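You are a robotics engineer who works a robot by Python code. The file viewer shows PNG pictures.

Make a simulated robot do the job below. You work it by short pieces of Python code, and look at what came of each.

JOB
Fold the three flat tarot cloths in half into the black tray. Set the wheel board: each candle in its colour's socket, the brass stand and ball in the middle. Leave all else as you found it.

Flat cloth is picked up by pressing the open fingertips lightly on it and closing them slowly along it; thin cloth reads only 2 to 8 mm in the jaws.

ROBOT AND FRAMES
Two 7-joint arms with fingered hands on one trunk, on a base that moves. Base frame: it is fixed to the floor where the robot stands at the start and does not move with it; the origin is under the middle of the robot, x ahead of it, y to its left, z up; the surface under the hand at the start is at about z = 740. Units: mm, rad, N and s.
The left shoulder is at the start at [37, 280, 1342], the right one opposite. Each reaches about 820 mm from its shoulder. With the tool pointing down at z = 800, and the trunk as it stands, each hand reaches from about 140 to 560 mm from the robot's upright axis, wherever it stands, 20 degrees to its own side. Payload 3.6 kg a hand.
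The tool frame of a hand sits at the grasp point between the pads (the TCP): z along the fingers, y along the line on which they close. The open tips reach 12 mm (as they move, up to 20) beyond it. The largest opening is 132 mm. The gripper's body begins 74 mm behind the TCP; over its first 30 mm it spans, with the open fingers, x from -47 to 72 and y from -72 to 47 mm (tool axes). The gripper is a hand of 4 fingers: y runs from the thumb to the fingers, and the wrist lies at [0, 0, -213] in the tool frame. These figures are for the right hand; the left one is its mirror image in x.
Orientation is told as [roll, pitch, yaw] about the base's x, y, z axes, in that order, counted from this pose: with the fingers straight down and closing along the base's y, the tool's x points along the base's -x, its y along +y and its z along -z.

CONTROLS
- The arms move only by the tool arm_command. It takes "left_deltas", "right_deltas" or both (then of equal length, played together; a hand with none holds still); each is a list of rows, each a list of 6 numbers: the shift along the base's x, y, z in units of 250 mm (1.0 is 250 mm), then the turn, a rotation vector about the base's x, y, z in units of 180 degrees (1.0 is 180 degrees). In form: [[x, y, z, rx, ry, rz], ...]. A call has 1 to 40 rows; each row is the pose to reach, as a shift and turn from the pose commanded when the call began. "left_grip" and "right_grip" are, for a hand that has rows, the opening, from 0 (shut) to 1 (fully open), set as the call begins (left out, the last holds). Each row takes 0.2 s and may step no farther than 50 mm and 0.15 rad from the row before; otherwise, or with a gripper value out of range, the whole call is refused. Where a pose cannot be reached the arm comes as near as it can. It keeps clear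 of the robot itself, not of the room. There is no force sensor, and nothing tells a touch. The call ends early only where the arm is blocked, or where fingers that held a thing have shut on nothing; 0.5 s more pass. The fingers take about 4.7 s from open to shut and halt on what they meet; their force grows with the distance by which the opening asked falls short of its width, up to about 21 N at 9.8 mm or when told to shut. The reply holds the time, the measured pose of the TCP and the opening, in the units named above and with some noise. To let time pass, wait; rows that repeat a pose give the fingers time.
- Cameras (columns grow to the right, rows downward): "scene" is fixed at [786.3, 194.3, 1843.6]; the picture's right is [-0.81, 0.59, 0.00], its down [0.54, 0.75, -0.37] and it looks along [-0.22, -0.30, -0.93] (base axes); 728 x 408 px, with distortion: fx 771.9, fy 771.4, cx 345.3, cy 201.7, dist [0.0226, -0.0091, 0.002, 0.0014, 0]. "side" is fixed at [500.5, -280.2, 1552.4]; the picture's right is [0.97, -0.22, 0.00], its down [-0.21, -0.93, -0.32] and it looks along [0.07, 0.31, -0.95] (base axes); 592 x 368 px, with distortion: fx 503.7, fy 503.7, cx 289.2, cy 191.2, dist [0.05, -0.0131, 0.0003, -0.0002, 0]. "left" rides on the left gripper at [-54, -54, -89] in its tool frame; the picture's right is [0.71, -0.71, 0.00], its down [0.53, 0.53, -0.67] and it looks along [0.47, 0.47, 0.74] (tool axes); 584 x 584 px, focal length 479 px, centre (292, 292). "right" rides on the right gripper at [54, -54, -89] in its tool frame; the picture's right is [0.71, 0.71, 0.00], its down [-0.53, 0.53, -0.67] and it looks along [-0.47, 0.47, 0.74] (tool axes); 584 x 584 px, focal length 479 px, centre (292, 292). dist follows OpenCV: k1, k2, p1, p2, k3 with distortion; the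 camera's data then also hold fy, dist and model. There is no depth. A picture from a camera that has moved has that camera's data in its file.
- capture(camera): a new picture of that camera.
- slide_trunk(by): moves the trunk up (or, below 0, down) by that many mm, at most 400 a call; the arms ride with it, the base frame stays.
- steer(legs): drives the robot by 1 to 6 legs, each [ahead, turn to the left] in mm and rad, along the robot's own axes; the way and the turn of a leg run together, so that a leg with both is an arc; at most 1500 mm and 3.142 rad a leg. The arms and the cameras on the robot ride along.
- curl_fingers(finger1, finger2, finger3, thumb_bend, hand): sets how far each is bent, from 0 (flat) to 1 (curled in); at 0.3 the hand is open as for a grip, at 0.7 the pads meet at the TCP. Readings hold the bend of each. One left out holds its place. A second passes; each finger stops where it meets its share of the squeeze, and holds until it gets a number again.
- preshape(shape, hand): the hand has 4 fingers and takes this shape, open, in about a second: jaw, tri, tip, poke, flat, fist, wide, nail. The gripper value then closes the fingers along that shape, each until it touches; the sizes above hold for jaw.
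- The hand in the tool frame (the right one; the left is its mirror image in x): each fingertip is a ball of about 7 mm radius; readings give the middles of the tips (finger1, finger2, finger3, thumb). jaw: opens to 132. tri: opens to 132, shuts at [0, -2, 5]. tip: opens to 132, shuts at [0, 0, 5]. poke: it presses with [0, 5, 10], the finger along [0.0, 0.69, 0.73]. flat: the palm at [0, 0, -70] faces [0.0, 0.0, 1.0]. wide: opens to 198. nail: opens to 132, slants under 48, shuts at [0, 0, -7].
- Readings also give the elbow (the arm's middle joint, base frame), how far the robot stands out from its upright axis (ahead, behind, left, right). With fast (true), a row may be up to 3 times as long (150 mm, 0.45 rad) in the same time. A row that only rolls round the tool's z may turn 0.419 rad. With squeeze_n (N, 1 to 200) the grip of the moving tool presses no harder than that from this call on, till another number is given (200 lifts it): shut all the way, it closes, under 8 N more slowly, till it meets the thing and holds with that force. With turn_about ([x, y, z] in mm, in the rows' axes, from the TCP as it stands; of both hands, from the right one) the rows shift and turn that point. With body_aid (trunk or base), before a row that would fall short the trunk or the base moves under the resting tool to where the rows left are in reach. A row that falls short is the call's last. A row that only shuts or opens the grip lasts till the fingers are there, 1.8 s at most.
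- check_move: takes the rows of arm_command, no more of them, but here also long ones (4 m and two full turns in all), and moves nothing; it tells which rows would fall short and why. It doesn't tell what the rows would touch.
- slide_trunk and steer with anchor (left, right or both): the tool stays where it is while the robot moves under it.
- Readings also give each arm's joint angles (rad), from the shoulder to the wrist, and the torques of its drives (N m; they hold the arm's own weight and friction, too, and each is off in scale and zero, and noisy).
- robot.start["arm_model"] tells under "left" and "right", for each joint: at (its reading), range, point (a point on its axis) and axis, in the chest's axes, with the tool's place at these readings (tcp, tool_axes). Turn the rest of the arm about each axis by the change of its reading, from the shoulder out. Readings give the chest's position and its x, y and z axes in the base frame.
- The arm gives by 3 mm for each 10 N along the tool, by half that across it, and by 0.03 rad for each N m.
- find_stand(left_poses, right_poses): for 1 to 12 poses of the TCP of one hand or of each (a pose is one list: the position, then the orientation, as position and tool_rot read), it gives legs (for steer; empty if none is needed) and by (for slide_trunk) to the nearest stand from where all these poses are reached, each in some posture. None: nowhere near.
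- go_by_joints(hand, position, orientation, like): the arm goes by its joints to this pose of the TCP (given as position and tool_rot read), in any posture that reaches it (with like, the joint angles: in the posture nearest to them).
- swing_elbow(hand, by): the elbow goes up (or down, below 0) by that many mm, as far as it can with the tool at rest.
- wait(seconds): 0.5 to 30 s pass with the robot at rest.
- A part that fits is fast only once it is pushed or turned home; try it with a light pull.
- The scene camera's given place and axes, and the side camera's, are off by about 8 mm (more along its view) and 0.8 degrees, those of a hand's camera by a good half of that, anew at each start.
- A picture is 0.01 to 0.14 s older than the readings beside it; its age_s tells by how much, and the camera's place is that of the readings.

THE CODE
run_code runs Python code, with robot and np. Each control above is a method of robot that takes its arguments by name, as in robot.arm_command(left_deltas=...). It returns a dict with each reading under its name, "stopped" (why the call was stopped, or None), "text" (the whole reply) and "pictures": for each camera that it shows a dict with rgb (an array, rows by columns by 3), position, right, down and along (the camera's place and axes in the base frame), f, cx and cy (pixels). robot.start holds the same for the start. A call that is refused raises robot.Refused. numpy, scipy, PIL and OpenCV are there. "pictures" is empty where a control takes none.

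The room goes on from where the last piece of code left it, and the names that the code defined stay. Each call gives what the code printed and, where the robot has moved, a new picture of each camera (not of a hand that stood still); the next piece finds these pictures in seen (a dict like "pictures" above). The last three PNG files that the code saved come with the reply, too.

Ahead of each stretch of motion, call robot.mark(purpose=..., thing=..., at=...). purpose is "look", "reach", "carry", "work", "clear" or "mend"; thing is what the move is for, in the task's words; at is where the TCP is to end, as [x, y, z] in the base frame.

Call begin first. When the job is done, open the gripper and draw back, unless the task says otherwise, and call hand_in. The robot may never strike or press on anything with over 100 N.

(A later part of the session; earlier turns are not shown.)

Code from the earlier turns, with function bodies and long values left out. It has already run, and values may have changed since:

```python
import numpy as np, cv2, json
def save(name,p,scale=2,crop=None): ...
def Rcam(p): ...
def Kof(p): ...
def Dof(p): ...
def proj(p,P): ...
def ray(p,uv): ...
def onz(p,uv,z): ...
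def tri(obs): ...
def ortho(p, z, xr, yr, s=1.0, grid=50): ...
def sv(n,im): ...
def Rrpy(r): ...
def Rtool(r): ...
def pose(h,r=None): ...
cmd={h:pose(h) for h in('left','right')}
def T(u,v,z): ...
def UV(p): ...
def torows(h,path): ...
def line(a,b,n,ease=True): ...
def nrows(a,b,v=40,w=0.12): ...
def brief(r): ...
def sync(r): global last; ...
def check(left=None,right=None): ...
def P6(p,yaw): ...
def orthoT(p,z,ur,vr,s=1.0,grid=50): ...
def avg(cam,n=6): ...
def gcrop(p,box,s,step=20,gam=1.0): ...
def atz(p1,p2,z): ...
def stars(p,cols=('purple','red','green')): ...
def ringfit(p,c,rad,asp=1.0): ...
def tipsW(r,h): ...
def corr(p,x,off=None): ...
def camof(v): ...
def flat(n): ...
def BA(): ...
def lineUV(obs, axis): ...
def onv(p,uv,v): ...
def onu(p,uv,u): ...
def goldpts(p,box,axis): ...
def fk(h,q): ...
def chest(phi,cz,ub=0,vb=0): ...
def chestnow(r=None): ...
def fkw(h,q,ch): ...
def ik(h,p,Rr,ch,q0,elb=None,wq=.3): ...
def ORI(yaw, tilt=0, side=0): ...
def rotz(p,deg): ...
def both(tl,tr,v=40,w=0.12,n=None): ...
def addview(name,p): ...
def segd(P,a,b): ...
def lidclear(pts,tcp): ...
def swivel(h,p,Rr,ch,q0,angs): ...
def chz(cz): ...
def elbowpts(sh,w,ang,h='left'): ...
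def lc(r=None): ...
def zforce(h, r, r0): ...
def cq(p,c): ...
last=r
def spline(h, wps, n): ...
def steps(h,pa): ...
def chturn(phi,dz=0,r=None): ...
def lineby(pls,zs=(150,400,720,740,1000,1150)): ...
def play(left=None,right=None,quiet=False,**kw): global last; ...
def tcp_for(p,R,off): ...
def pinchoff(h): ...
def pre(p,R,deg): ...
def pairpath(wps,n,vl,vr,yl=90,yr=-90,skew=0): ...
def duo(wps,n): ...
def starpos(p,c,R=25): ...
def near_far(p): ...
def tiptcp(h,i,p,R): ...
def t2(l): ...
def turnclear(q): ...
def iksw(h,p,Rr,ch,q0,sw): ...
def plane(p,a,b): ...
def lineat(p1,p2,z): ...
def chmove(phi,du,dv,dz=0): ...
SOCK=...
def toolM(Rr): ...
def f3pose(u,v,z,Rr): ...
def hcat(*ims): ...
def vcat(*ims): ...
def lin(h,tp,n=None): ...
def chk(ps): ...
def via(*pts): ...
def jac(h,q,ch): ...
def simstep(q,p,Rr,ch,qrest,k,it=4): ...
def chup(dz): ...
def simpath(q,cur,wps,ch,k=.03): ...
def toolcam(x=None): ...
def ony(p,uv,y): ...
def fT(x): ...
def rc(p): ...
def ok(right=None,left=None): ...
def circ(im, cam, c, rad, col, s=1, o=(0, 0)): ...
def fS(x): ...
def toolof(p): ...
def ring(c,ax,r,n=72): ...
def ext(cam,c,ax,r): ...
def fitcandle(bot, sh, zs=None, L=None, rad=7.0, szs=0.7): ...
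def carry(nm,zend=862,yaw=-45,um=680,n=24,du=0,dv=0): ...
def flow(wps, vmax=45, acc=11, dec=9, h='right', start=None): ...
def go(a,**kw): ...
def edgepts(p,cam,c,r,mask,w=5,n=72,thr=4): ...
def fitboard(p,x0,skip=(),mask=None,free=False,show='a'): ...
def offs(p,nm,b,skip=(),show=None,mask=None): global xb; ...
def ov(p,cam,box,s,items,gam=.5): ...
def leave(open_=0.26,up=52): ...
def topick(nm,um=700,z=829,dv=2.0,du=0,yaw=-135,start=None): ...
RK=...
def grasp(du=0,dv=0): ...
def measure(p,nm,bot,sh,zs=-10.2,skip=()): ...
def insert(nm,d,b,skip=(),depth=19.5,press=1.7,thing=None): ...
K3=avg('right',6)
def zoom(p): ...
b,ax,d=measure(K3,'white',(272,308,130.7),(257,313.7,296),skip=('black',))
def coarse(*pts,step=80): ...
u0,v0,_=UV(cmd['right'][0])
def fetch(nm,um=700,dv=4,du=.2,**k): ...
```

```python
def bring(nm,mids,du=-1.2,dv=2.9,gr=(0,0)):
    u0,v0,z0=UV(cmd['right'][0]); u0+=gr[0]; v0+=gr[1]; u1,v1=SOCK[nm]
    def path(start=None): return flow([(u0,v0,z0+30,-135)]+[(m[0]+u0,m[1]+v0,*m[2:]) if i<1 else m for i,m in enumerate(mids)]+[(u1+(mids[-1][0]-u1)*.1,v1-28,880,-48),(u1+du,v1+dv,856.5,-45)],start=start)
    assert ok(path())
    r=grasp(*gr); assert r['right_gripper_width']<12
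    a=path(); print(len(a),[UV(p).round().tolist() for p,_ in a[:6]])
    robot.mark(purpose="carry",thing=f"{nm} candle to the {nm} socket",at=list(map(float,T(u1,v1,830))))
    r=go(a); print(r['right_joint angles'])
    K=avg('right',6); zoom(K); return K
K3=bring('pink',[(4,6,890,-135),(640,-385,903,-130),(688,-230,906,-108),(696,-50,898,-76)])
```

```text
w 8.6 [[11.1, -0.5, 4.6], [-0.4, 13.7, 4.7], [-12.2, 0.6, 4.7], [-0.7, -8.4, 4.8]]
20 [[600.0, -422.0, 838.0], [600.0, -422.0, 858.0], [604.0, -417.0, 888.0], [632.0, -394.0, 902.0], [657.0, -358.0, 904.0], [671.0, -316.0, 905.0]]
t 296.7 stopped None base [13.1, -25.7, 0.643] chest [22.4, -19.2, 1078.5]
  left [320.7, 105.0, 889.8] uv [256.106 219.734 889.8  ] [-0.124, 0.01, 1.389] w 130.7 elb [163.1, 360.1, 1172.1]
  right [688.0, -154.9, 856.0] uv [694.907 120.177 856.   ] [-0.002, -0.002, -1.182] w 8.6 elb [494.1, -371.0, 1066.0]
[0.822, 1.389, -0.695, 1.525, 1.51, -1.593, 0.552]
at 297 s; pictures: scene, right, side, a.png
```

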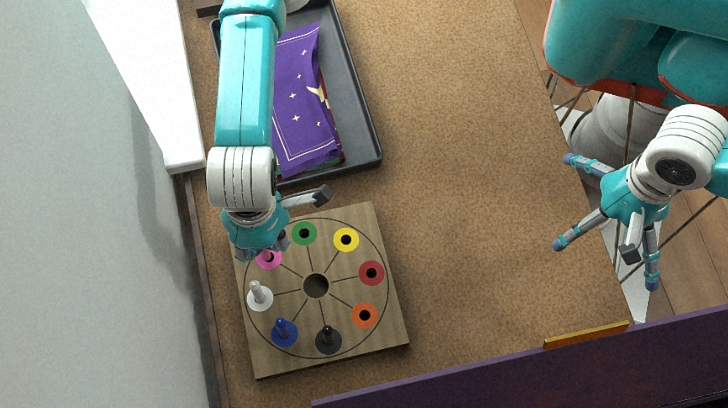

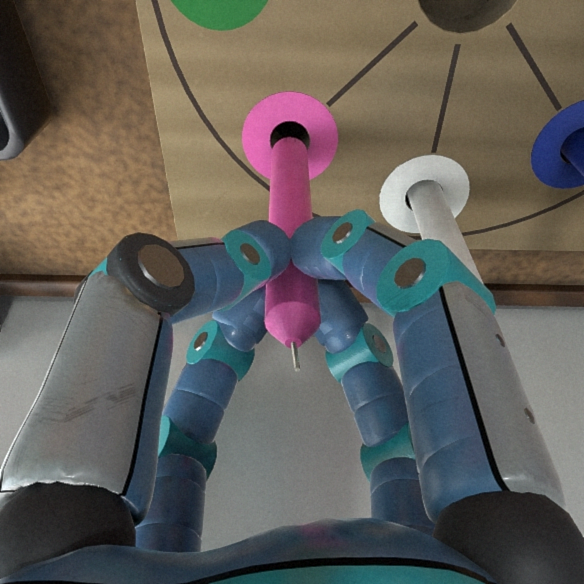

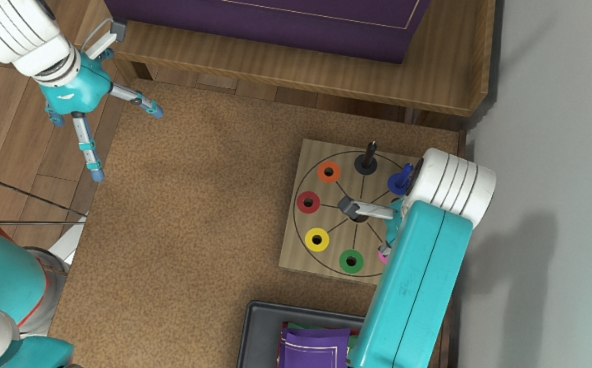

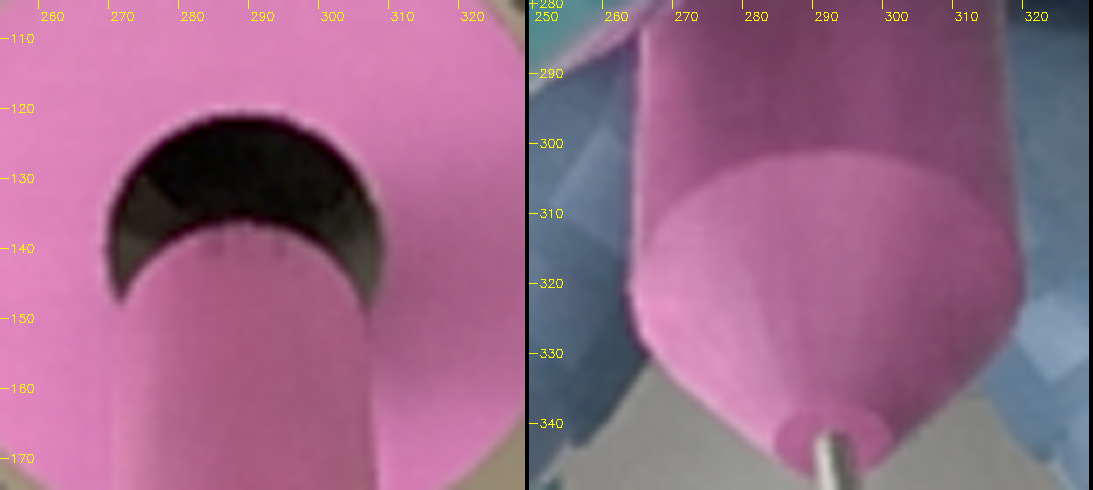

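```python
b,ax,d=measure(K3,'pink',(271.3,307.2,136),(264,320.2,300.7),skip=('black',))
assert np.hypot(*d[:2])<3.5 and ax[2]>.998
K4,d2=insert('pink',d,b,skip=('black',))
```

```text
bottom [-2.06  1.45 81.57] shoulder [ -1.17   2.62 -10.4 ] L 92.0 tilt 0.9 res [ 0.5 -0.5 -0.   0.1 -0.1 -0.  -0.3 -0.1]
board [ -0.525   0.977 768.869   0.003  18.92   18.25 ] {'green': 22, 'blue': 34, 'white': 45, 'pink': 54, 'stand': 22} med 0.1
need (u,v,z) [-2.52 -0.   -5.98] told-cmd [ 0.96 -1.21 -0.08]
board [ -0.523   0.979 768.868   0.003  18.922  18.245] {'green': 22, 'blue': 34, 'white': 45, 'pink': 54, 'stand': 22} med 0.1
lag 1.08 F [-0.2  0.4  4.6] 9.4
board [ -0.365   0.939 768.706   0.003  18.89   18.319] {'green': 32, 'blue': 23, 'white': 35, 'pink': 38, 'stand': 34} med 0.1
need (u,v,z) [ 0.63  0.55 19.27] told-cmd [ 0.42 -1.9   1.68]
at 298 s; pictures: scene, right, side, a.png
```

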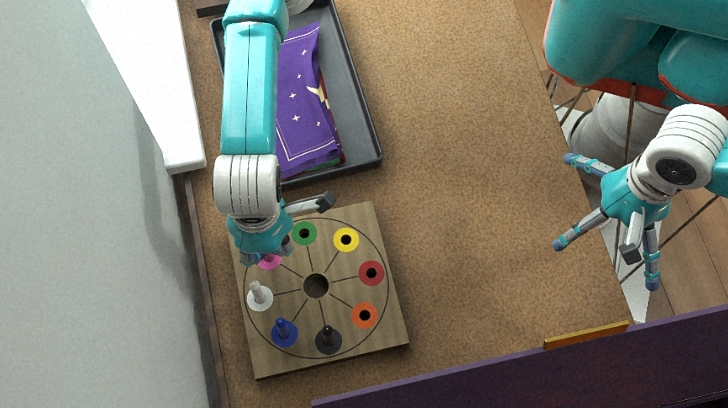

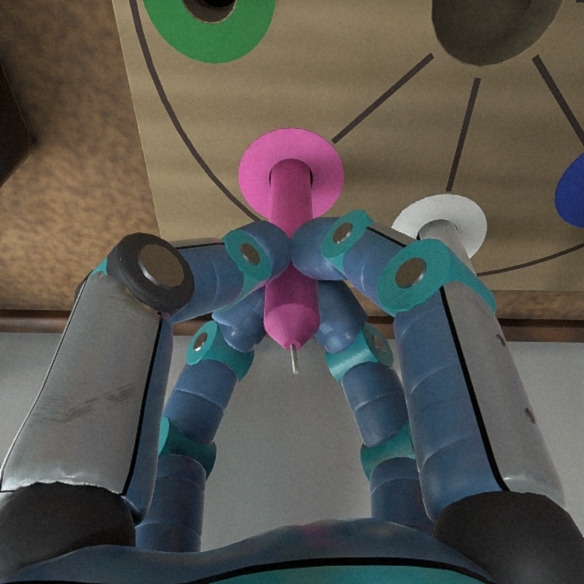

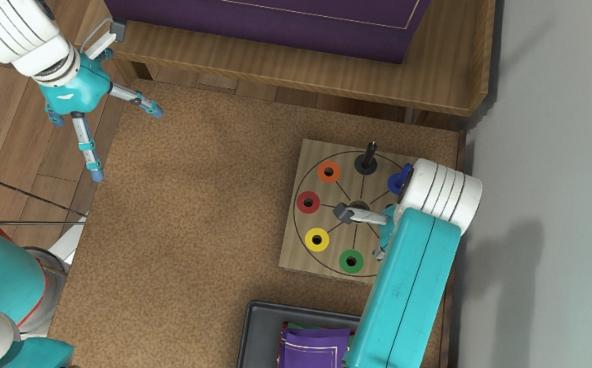

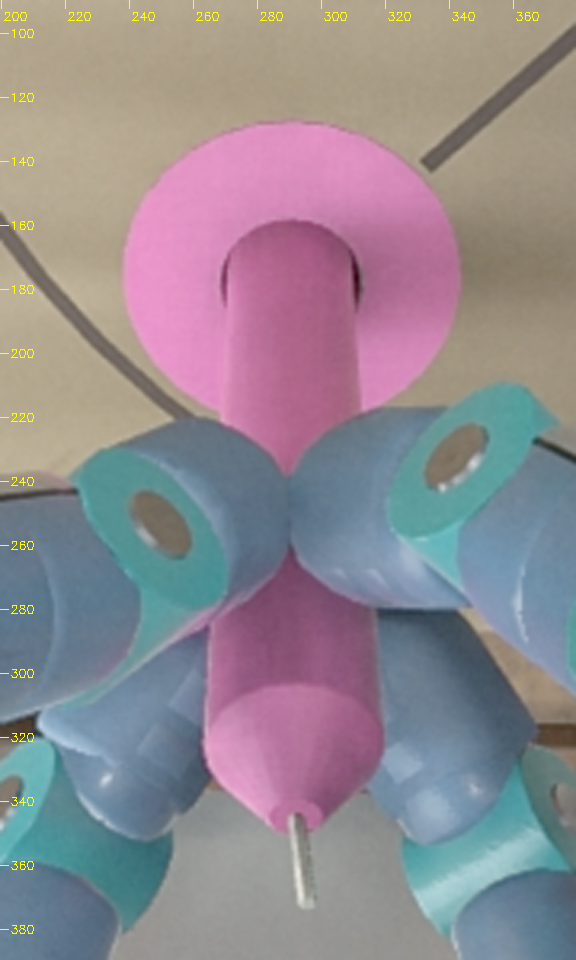

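```python
a1=leave()
for um in (680,700,715):
    a2=topick('orange',um=um,dv=4.3,du=.5,start=a1[-1]); u,v=RK['orange']
    back=[(T(u,v+4,860),ORI(-135)),(T(u+5,v+10,890),ORI(-135)),(T(600,-380,903),ORI(-130)),(T(670,-250,905),ORI(-110)),(T(660,-50,900),ORI(-80)),(T(590,200,880),ORI(-48))]
    print(um,len(a1+a2+back),chk(a1+a2+back))
```

```text
680 32 every row is in reach
700 33 every row is in reach
715 33 every row is in reach
at 298 s; pictures: scene, side
```

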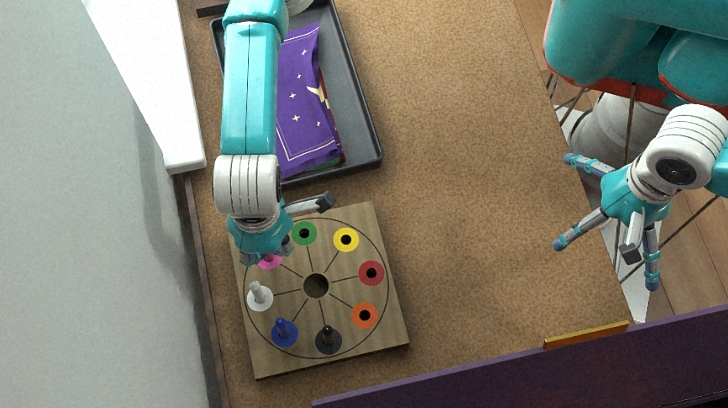

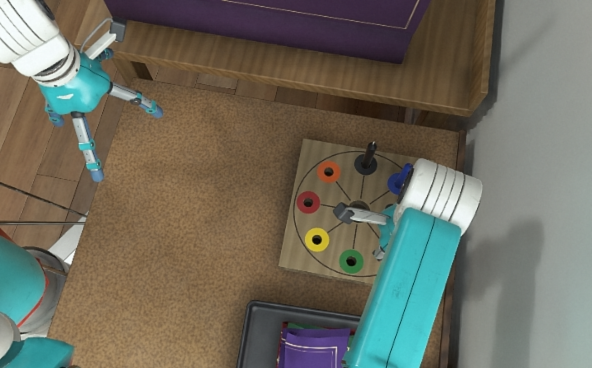

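```python
K1=fetch('orange',um=695,dv=4.3,du=.5)
```

```text
t 305.5 stopped None base [13.1, -25.7, 0.643] chest [21.9, -19.6, 1078.5]
  left [320.3, 104.7, 890.0] uv [255.852 219.304 890.   ] [-0.126, 0.01, 1.389] w 130.7 elb [163.1, 360.1, 1172.1]
  right [346.2, -601.5, 828.8] uv [ 550.031 -423.229  828.8  ] [0.004, -0.003, -2.752] w 34.7 elb [77.0, -513.0, 984.1]
[-1.033, 0.555, 1.267, 1.915, 1.267, -1.808, 0.963]
at 306 s; pictures: scene, right, side, a.png
```

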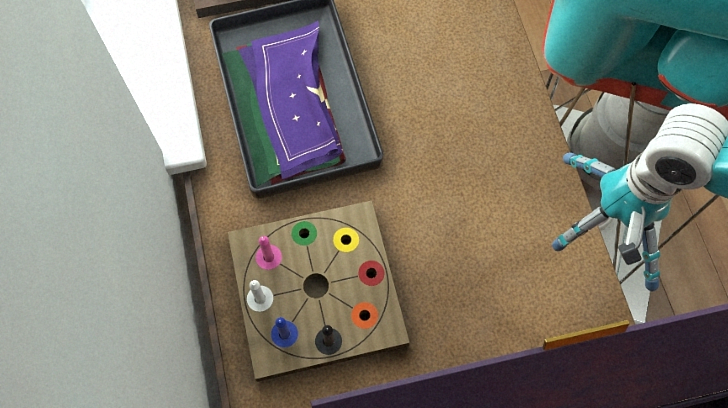

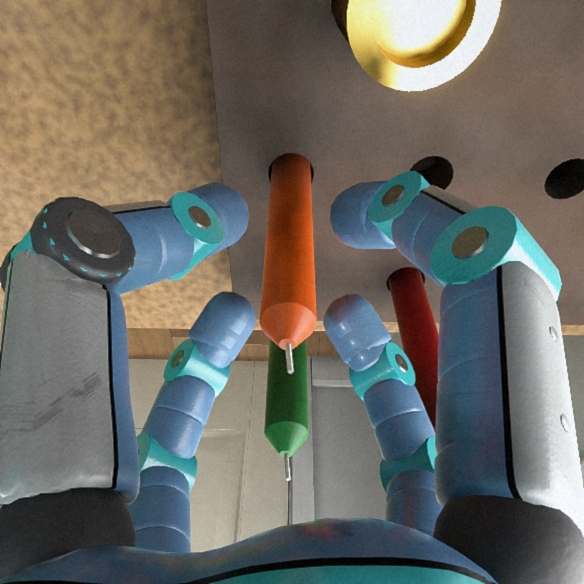

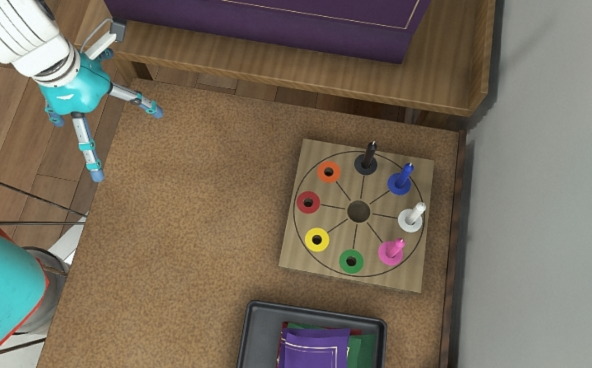

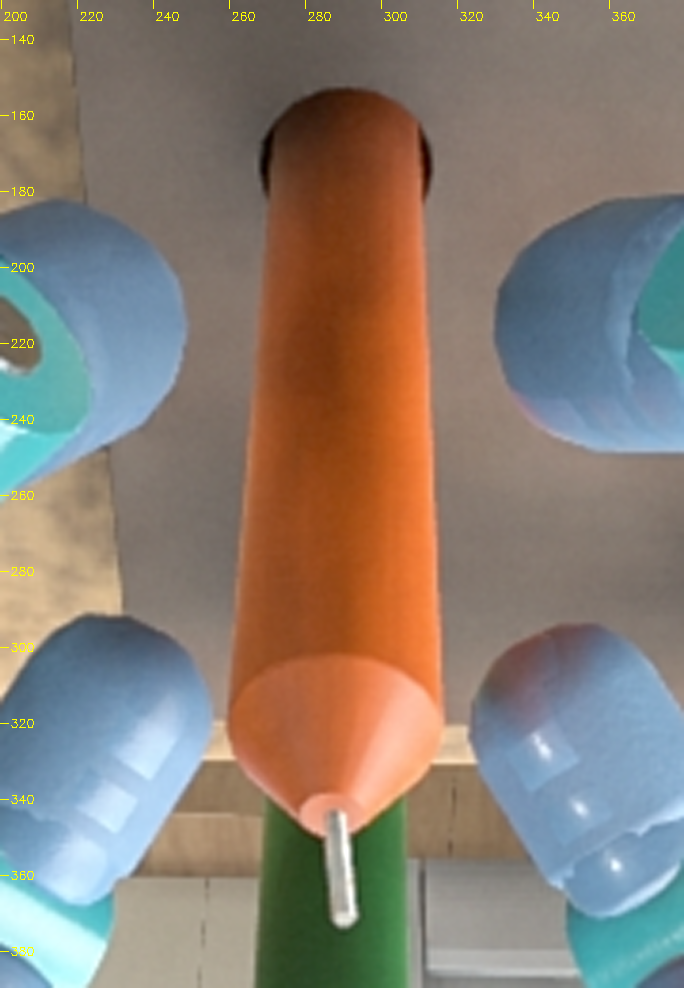

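```python
K3=bring('orange',[(3,7,891,-135),(578,-375,904,-130),(625,-220,906,-108),(610,0,898,-74)])
```

```text
w 10.1 [[12.8, 0.0, 5.0], [0.7, 12.0, 3.9], [-10.4, -0.1, 5.0], [0.2, -9.9, 5.2]]
21 [[551.0, -421.0, 838.0], [551.0, -421.0, 858.0], [553.0, -416.0, 887.0], [572.0, -386.0, 903.0], [591.0, -347.0, 905.0], [606.0, -306.0, 905.0]]
t 312.8 stopped None base [13.1, -25.7, 0.643] chest [22.6, -19.0, 1078.2]
  left [320.7, 105.0, 889.8] uv [256.106 219.734 889.8  ] [-0.124, 0.011, 1.389] w 130.7 elb [163.1, 360.1, 1172.1]
  right [626.3, -2.9, 855.5] uv [579.736 236.995 855.5  ] [0.0, -0.002, -1.174] w 10.1 elb [522.0, -269.1, 1020.9]
[0.993, 1.033, -0.71, 1.595, 1.34, -1.768, 0.904]
at 313 s; pictures: scene, right, side, a.png
```

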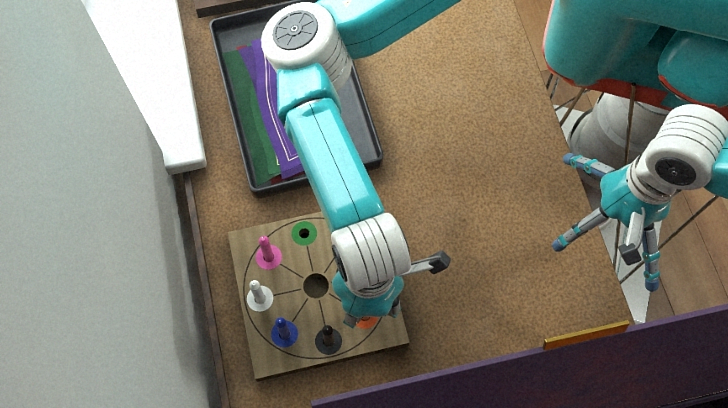

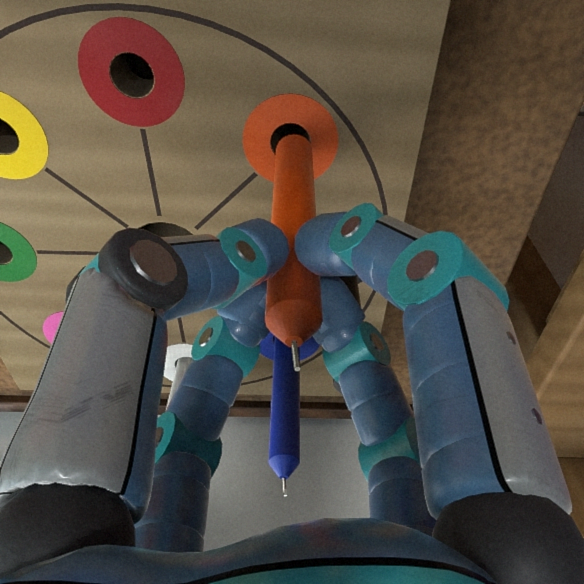

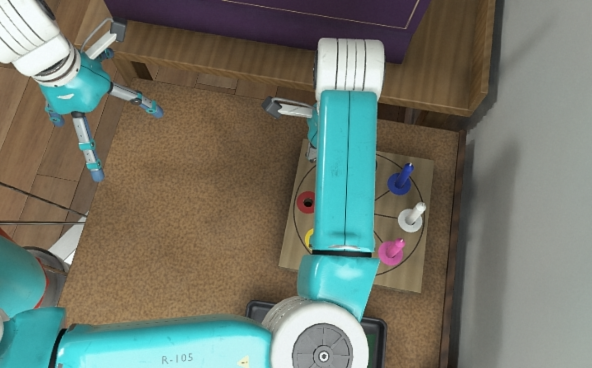

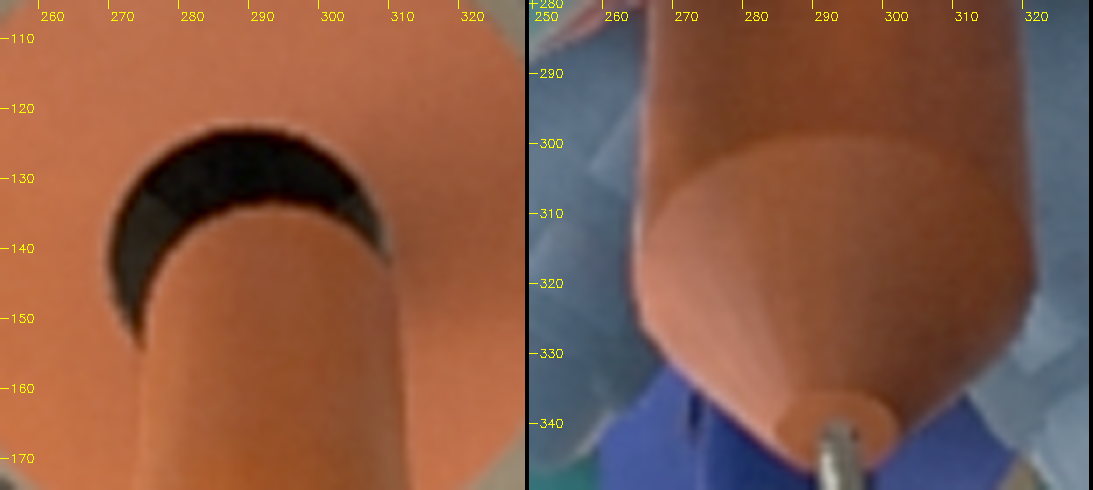

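```python
b,ax,d=measure(K3,'orange',(275.1,311.3,133.5),(264.6,321.9,298.3),zs=-11.6,skip=('black','blue','white','pink','stand'))
assert np.hypot(*d[:2])<3.5 and ax[2]>.998
K4,d2=insert('orange',d,b,skip=('black','blue','white','pink','stand'))
```

```text
bottom [ 0.12  1.43 80.23] shoulder [  0.41   1.41 -11.75] L 92.0 tilt 0.2 res [ 0.4 -0.4 -0.   0.1 -0.1 -0.  -0.2 -0.1]
board [ -0.665   1.024 768.65    0.     18.906  18.28 ] {'green': 29, 'yellow': 33, 'red': 71, 'orange': 54} med 0.11
need (u,v,z) [-0.37 -1.44 -7.28] told-cmd [-0.1  -1.47 -0.33]
board [ -0.663   1.021 768.65    0.     18.906  18.28 ] {'green': 29, 'yellow': 33, 'red': 71, 'orange': 54} med 0.11
lag 1.38 F [-0.2 -1.   3.4] 10.5
board [ -0.709   1.127 768.846   0.001  18.901  18.28 ] {'green': 11, 'yellow': 19, 'red': 71, 'orange': 44} med 0.1
need (u,v,z) [-0.68 -0.03 19.4 ] told-cmd [ 0.47 -1.63  1.66]
at 314 s; pictures: scene, right, side, a.png
```

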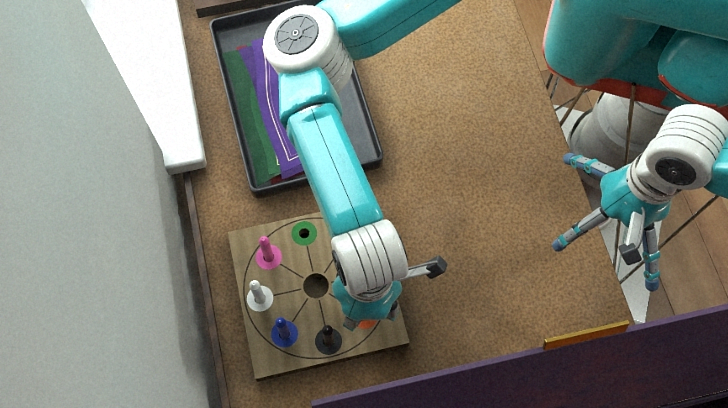

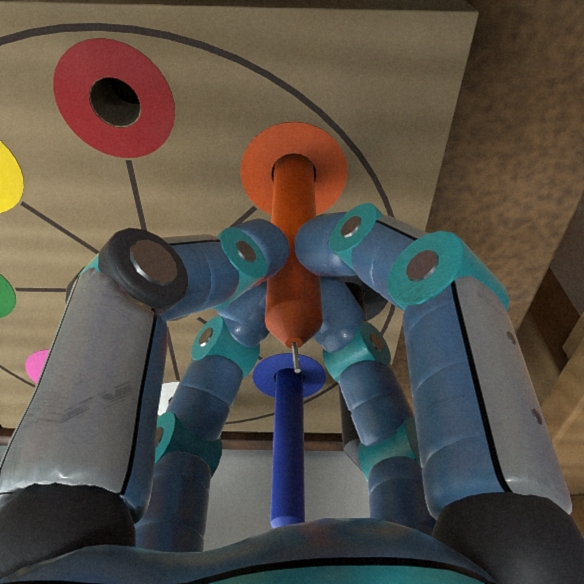

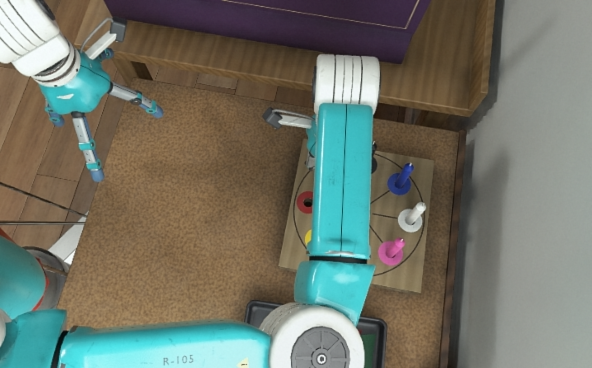

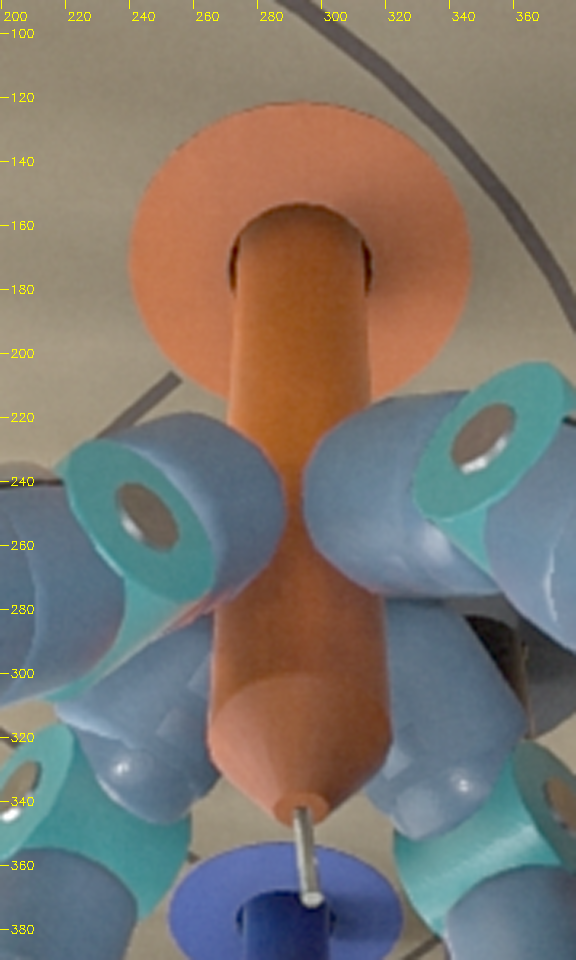

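```python
def bestum(nm,ums=(620,650,680,705),**k):
    a1=leave()
    for um in ums:
        a2=topick(nm,um=um,dv=4,du=.3,start=a1[-1],**k); t=chk(a1+a2); print(um,t[:80])
        if t.startswith('every'): return um
K1=fetch('red',um=bestum('red'),dv=4,du=.3)
```

```text
620 every row is in reach
t 321.1 stopped None base [13.1, -25.7, 0.643] chest [21.8, -19.6, 1078.0]
  left [320.3, 104.7, 890.0] uv [255.852 219.304 890.   ] [-0.125, 0.011, 1.39] w 130.7 elb [163.1, 360.1, 1172.1]
  right [372.3, -667.1, 828.3] uv [ 599.248 -473.847  828.3  ] [0.002, -0.001, -2.749] w 35.5 elb [119.9, -531.9, 997.9]
[-1.004, 0.71, 1.267, 1.581, 1.253, -1.758, 0.785]
at 321 s; pictures: scene, right, side, a.png
```

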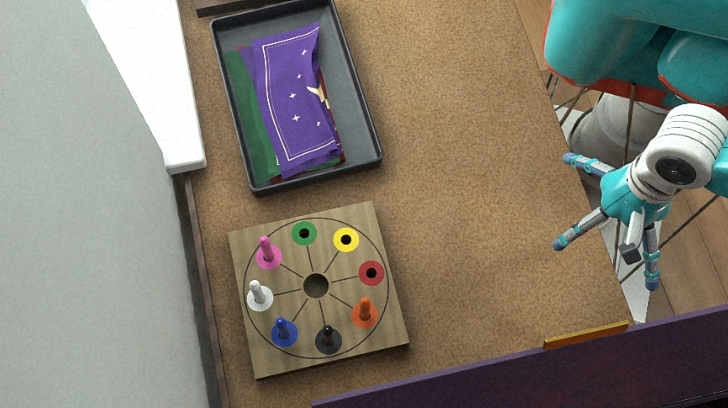

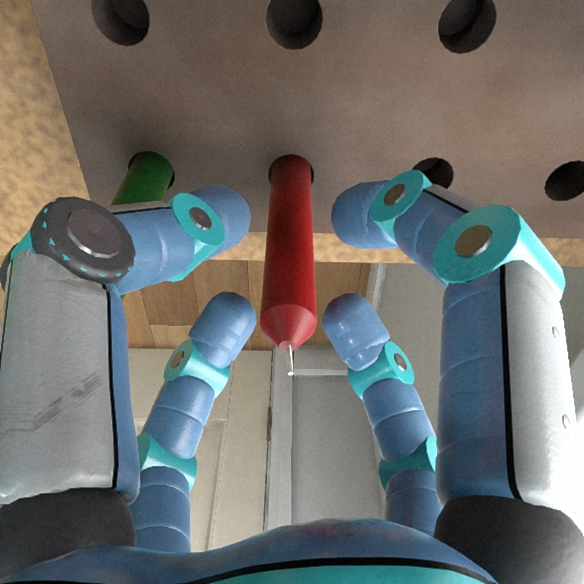

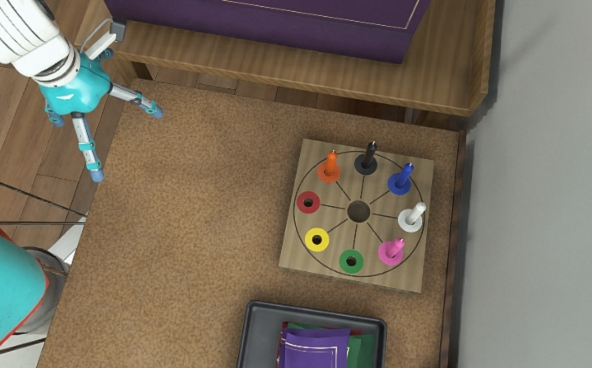

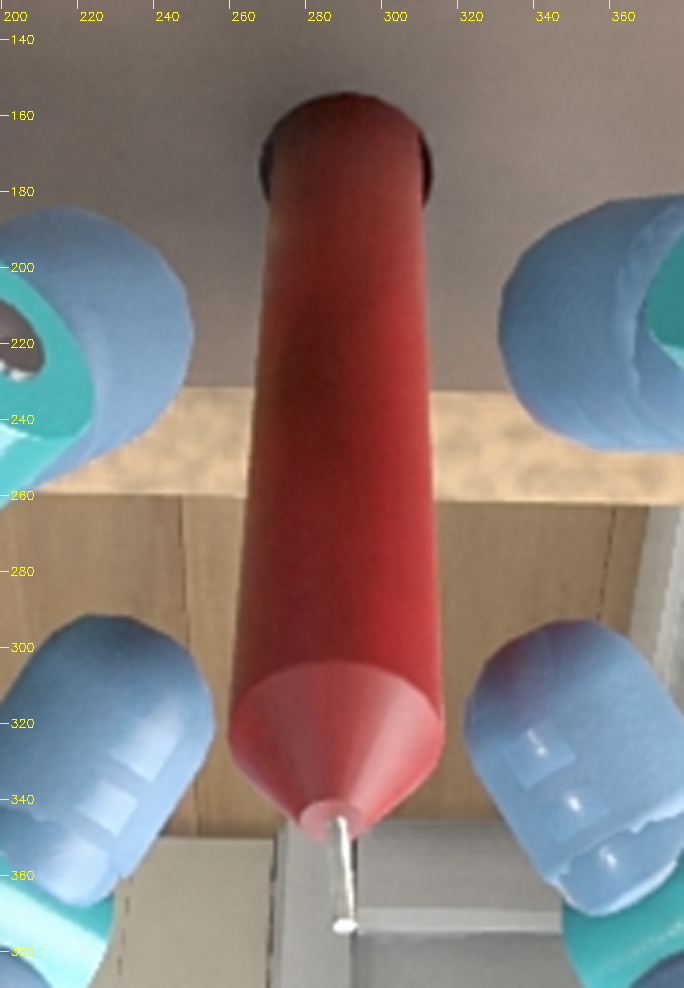

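```python
K3=bring('red',[(1,8,891,-135),(606,-405,904,-131),(615,-230,906,-108),(590,-10,898,-74)],dv=2.2)
```

```text
w 8.6 [[11.8, -0.6, 5.7], [-0.2, 11.5, 4.2], [-10.0, 0.0, 5.4], [0.1, -10.1, 4.9]]
21 [[600.0, -472.0, 838.0], [600.0, -472.0, 857.0], [601.0, -467.0, 885.0], [604.0, -433.0, 901.0], [607.0, -390.0, 904.0], [611.0, -347.0, 905.0]]
t 327.5 stopped None base [13.1, -25.6, 0.643] chest [22.2, -19.3, 1079.0]
  left [320.7, 105.1, 890.0] uv [256.068 219.826 890.   ] [-0.124, 0.01, 1.39] w 130.7 elb [163.1, 360.1, 1172.1]
  right [581.5, -46.8, 856.5] uv [555.146 179.293 856.5  ] [0.002, 0.004, -1.187] w 9.0 elb [474.0, -271.1, 1223.2]
[-1.1, 2.559, 0.85, 1.724, 2.059, -0.965, 0.845]
at 328 s; pictures: scene, right, side, a.png
```

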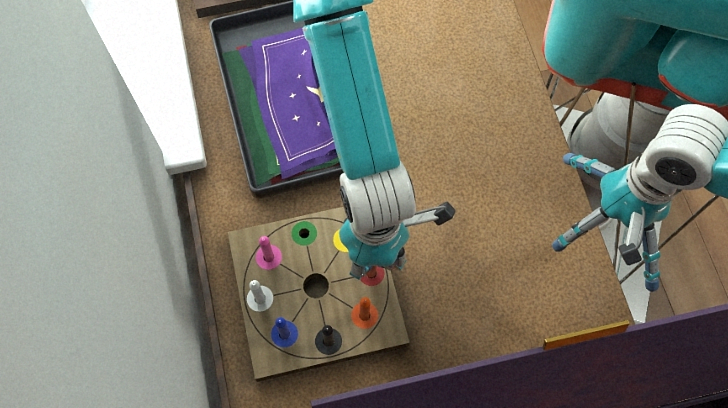

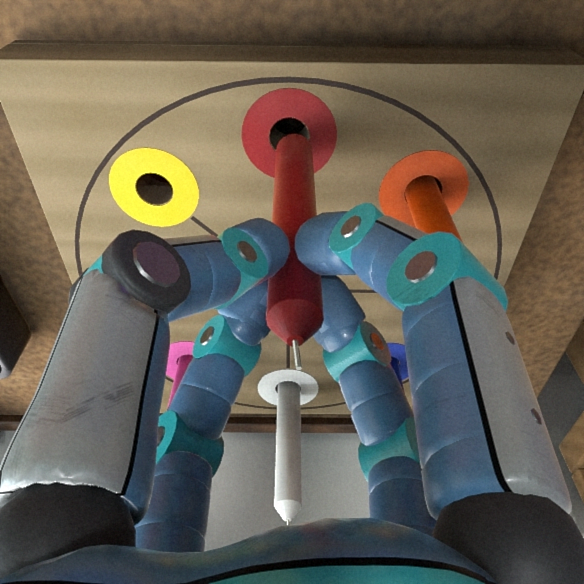

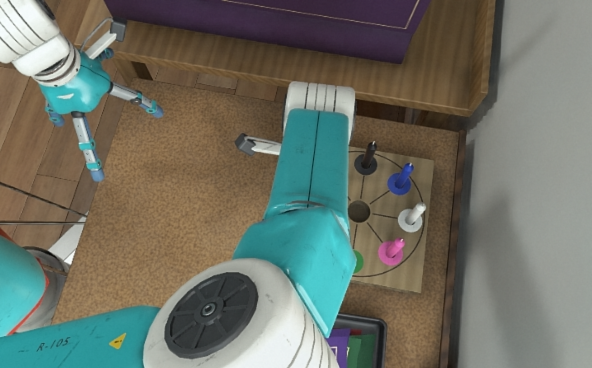

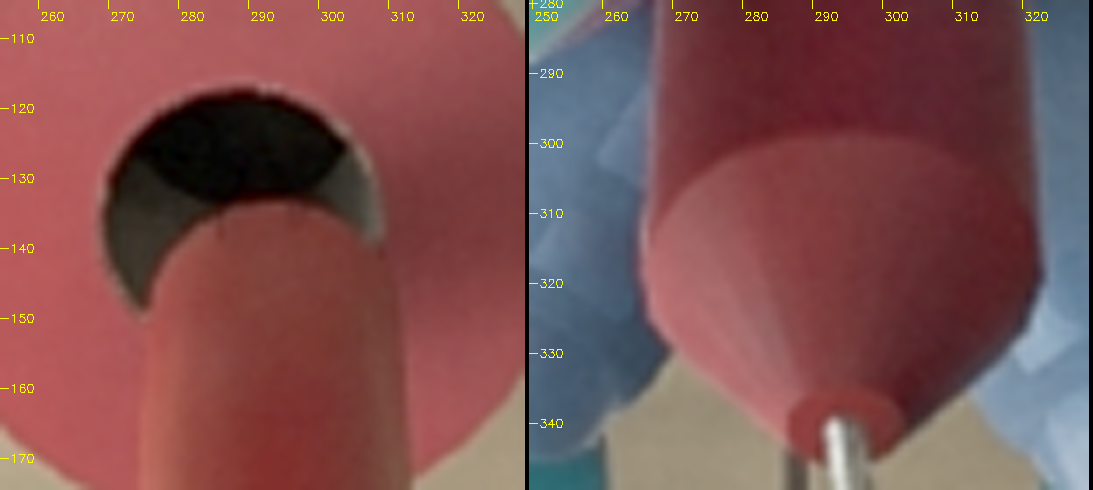

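```python
sk=('black','blue','white','pink','stand','green')
b,ax,d=measure(K3,'red',(275.6,311.8,132.7),(265.6,323,298),zs=-11.8,skip=sk)
assert np.hypot(*d[:2])<4 and ax[2]>.998
p,Rr=cmd['right']; q=p+d+[0,0,2.2]
r=go([(p+(q-p)*[.8,.8,.5],Rr),(q,Rr)],quiet=True); print(r['right_joint angles'])
J1=avg('right',6); d=offs(J1,'red',b,skip=sk); zoom(J1)
```

```text
bottom [ 0.52  1.3  80.09] shoulder [  0.76   1.42 -11.89] L 92.0 tilt 0.2 res [ 0.3 -0.3 -0.   0.  -0.  -0.  -0.1 -0. ]
board [ -2.399   0.802 767.896   0.001  18.894  18.28 ] {'yellow': 58, 'red': 54, 'orange': 46} med 0.11
need (u,v,z) [-1.46 -1.68 -8.66] told-cmd [-0.14 -1.4   0.14]
board [ -2.414   0.808 767.91    0.001  18.89   18.28 ] {'yellow': 58, 'red': 54, 'orange': 46} med 0.12
[-1.11, 2.56, 0.843, 1.735, 2.049, -0.948, 0.845]
board [ -2.434   0.856 767.941   0.001  18.882  18.28 ] {'yellow': 50, 'red': 56, 'orange': 45} med 0.11
need (u,v,z) [-0.21  1.   -2.23] told-cmd [ 0.03 -2.32  0.22]
at 328 s; pictures: scene, right, side, a.png
```

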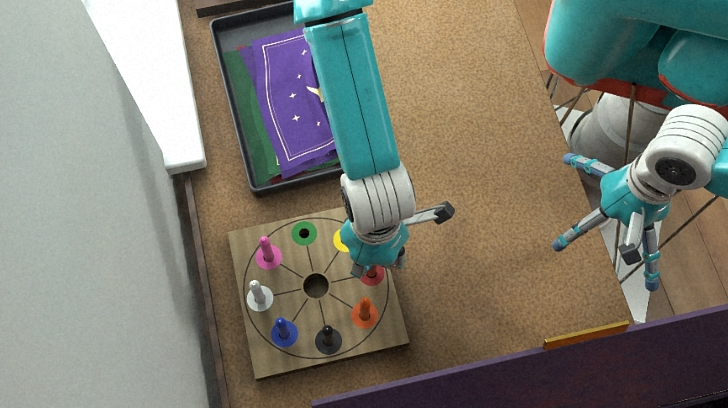

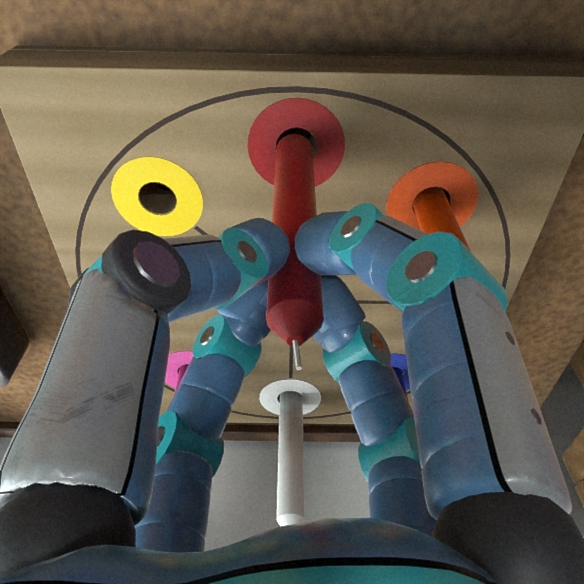

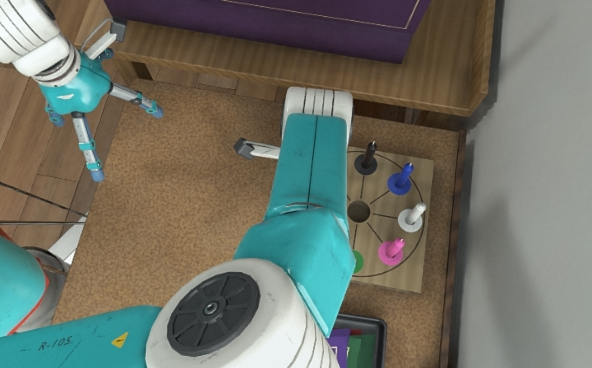

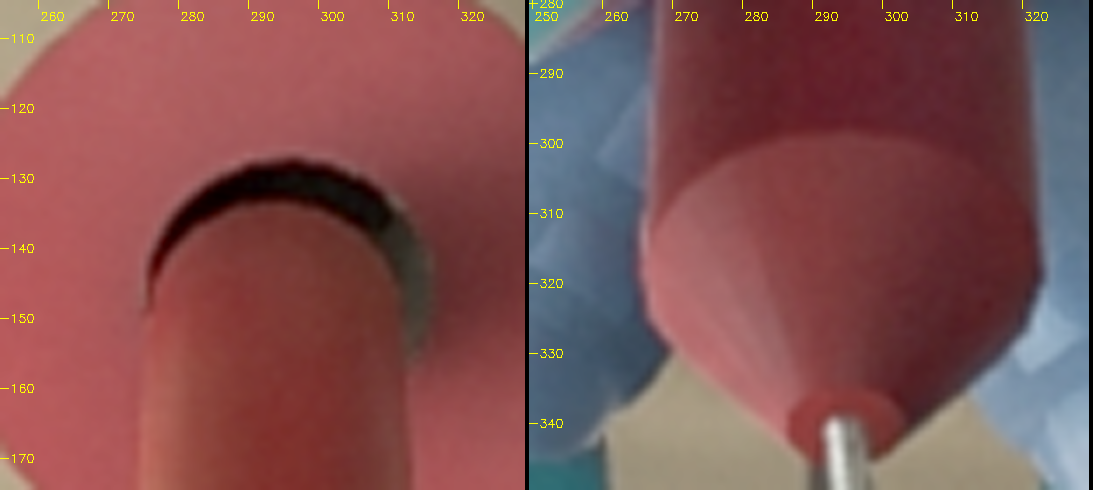

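```python
K4,d2=insert('red',d*[.85,.85,1],b,skip=sk)
```

```text
CHECK: right hand would fall short: row 4, 5, 6 (row 4: joint 1, 2 at its end (1 is at the shoulder); short by 5.0 mm and 0.0 rad; another posture of the arm reaches the last pose; with body_aid the robot looks for a place from which the rows are in reach)
Traceback (most recent call last):
  File "code156", line 1, in <module>
    K4,d2=insert('red',d*[.85,.85,1],b,skip=sk)
          ~~~~~~^^^^^^^^^^^^^^^^^^^^^^^^^^^^^^^
  File "code141", line 6, in insert
    r=go(a,quiet=True); print('lag',round(r['right_position'][2]-cmd['right'][0][2],2),'F',zforce('right',r,r0).round(1),r['right_gripper_width'])
  File "code131", line 13, in go
    assert ok(a)
           ~~^^^
AssertionError
at 328 s; pictures: scene, side
```

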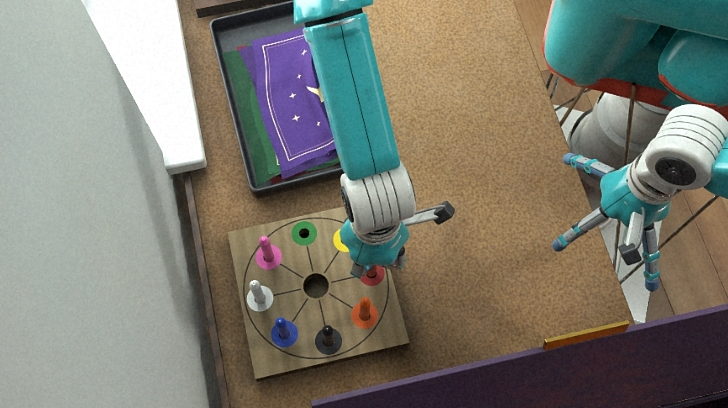

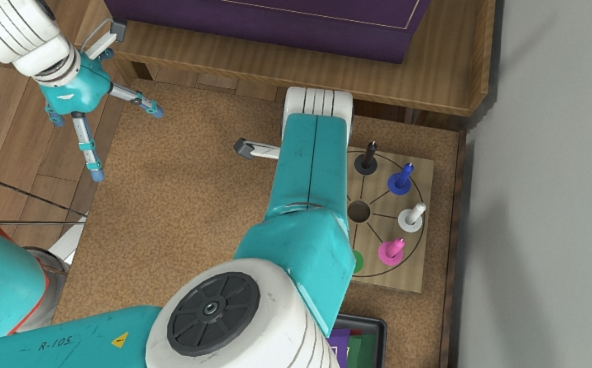

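```python
r0=last; p,Rr=cmd['right']; lat=d*[.85,.85,0]
a=[(p+lat+[0,0,-z],Rr) for z in (.8,3,5.5)]
robot.mark(purpose="work",thing="red candle into its socket",at=list(map(float,p+lat+[0,0,-22])))
r=go(a,quiet=True); print('lag',round(r['right_position'][2]-cmd['right'][0][2],2),'F',zforce('right',r,r0).round(1),r['right_joint angles'])
J1=avg('right',4); d1=offs(J1,'red',b,skip=sk); zoom(J1)
```

```text
lag -0.44 F [ 0.4  1.4 -2. ] [-1.143, 2.56, 0.871, 1.726, 2.03, -0.949, 0.853]
board [ -2.457   0.713 767.903   0.001  18.893  18.28 ] {'yellow': 47, 'red': 55, 'orange': 43} med 0.11
need (u,v,z) [-0.63 -0.13  3.58] told-cmd [ 0.67 -2.11 -0.14]
at 329 s; pictures: scene, right, side, a.png
```

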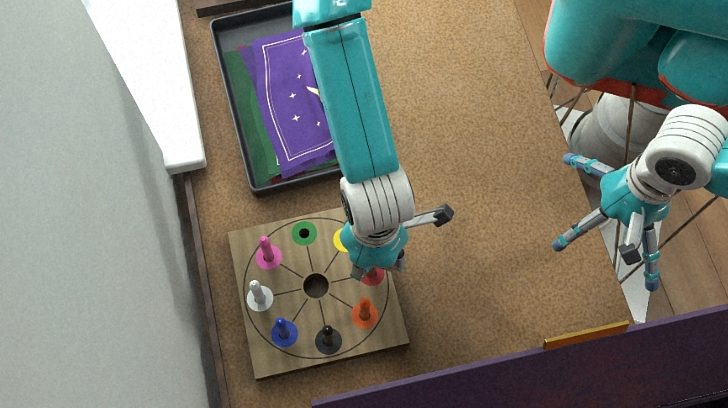

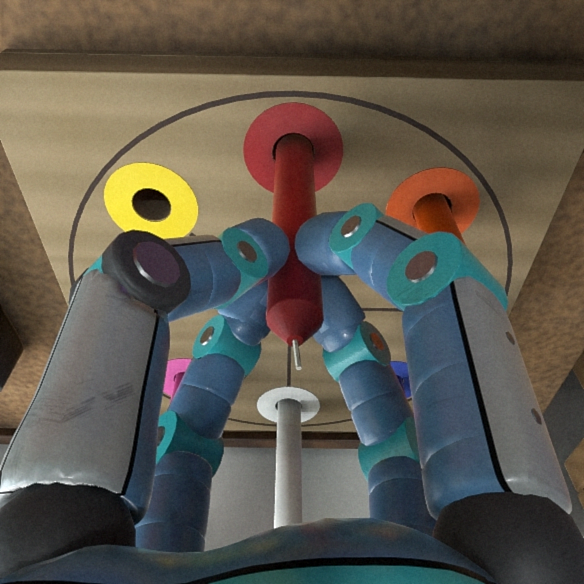

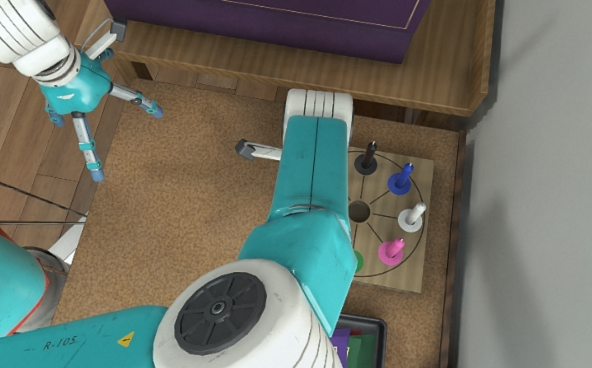

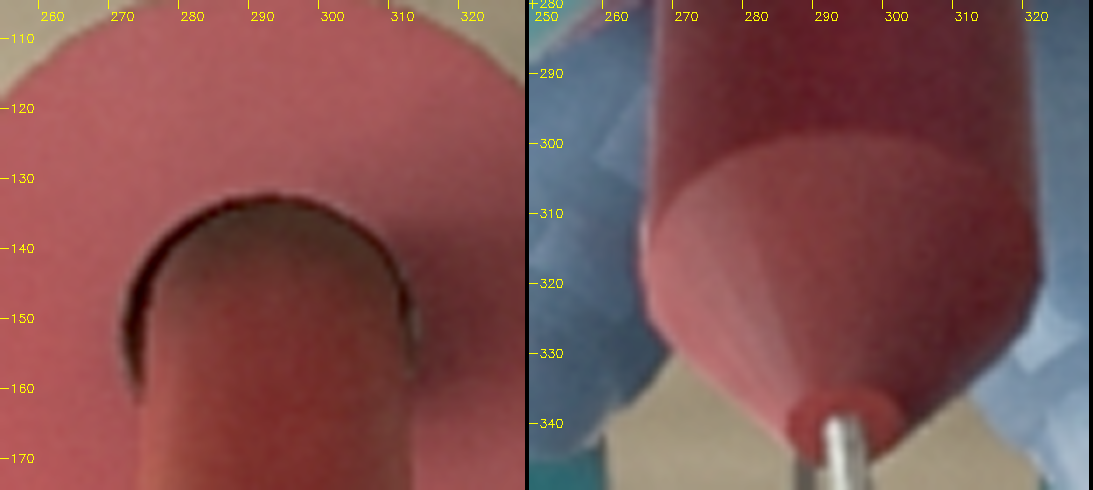

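```python
r0=last; pc=cmd['right']; pl=cmd['left']
r=robot.slide_trunk(by=-17); sync(r); brief(r); print(r['text'][-150:]); print('F',zforce('right',r,r0).round(1),r['right_joint angles'])
J1=avg('right',5); d1=offs(J1,'red',b,skip=sk); sv('a',gcrop(J1,(200,90,380,390),3.2,20,0.6))
```

```text
t 330.3 stopped None base [13.1, -25.7, 0.643] chest [23.6, -17.9, 1061.4]
  left [320.1, 105.5, 872.8] uv [255.361 219.966 872.8  ] [-0.124, 0.01, 1.39] w 130.7 elb [166.8, 368.0, 1129.0]
  right [579.9, -47.2, 828.4] uv [553.82  178.311 828.4  ] [0.003, 0.003, -1.178] w 9.0 elb [478.0, -270.0, 1199.9]
500.0, 260.0, 350.0, 550.0]
chest position: [23.6, -17.9, 1061.4]
chest axes: [[0.798, 0.5986, -0.07], [-0.6001, 0.7999, 0.0], [0.056, 0.042, 0.9975]]
F [-0.6 -1.1  4.8] [-1.114, 2.557, 0.853, 1.738, 2.033, -0.944, 0.857]
board [ -2.404   0.822 767.873   0.001  18.897  18.28 ] {'yellow': 38, 'red': 46, 'orange': 37} med 0.11
need (u,v,z) [-0.15 -0.74 19.09] told-cmd [ 1.3  -0.3   0.47]
at 330 s; pictures: scene, right, left, side, a.png
```

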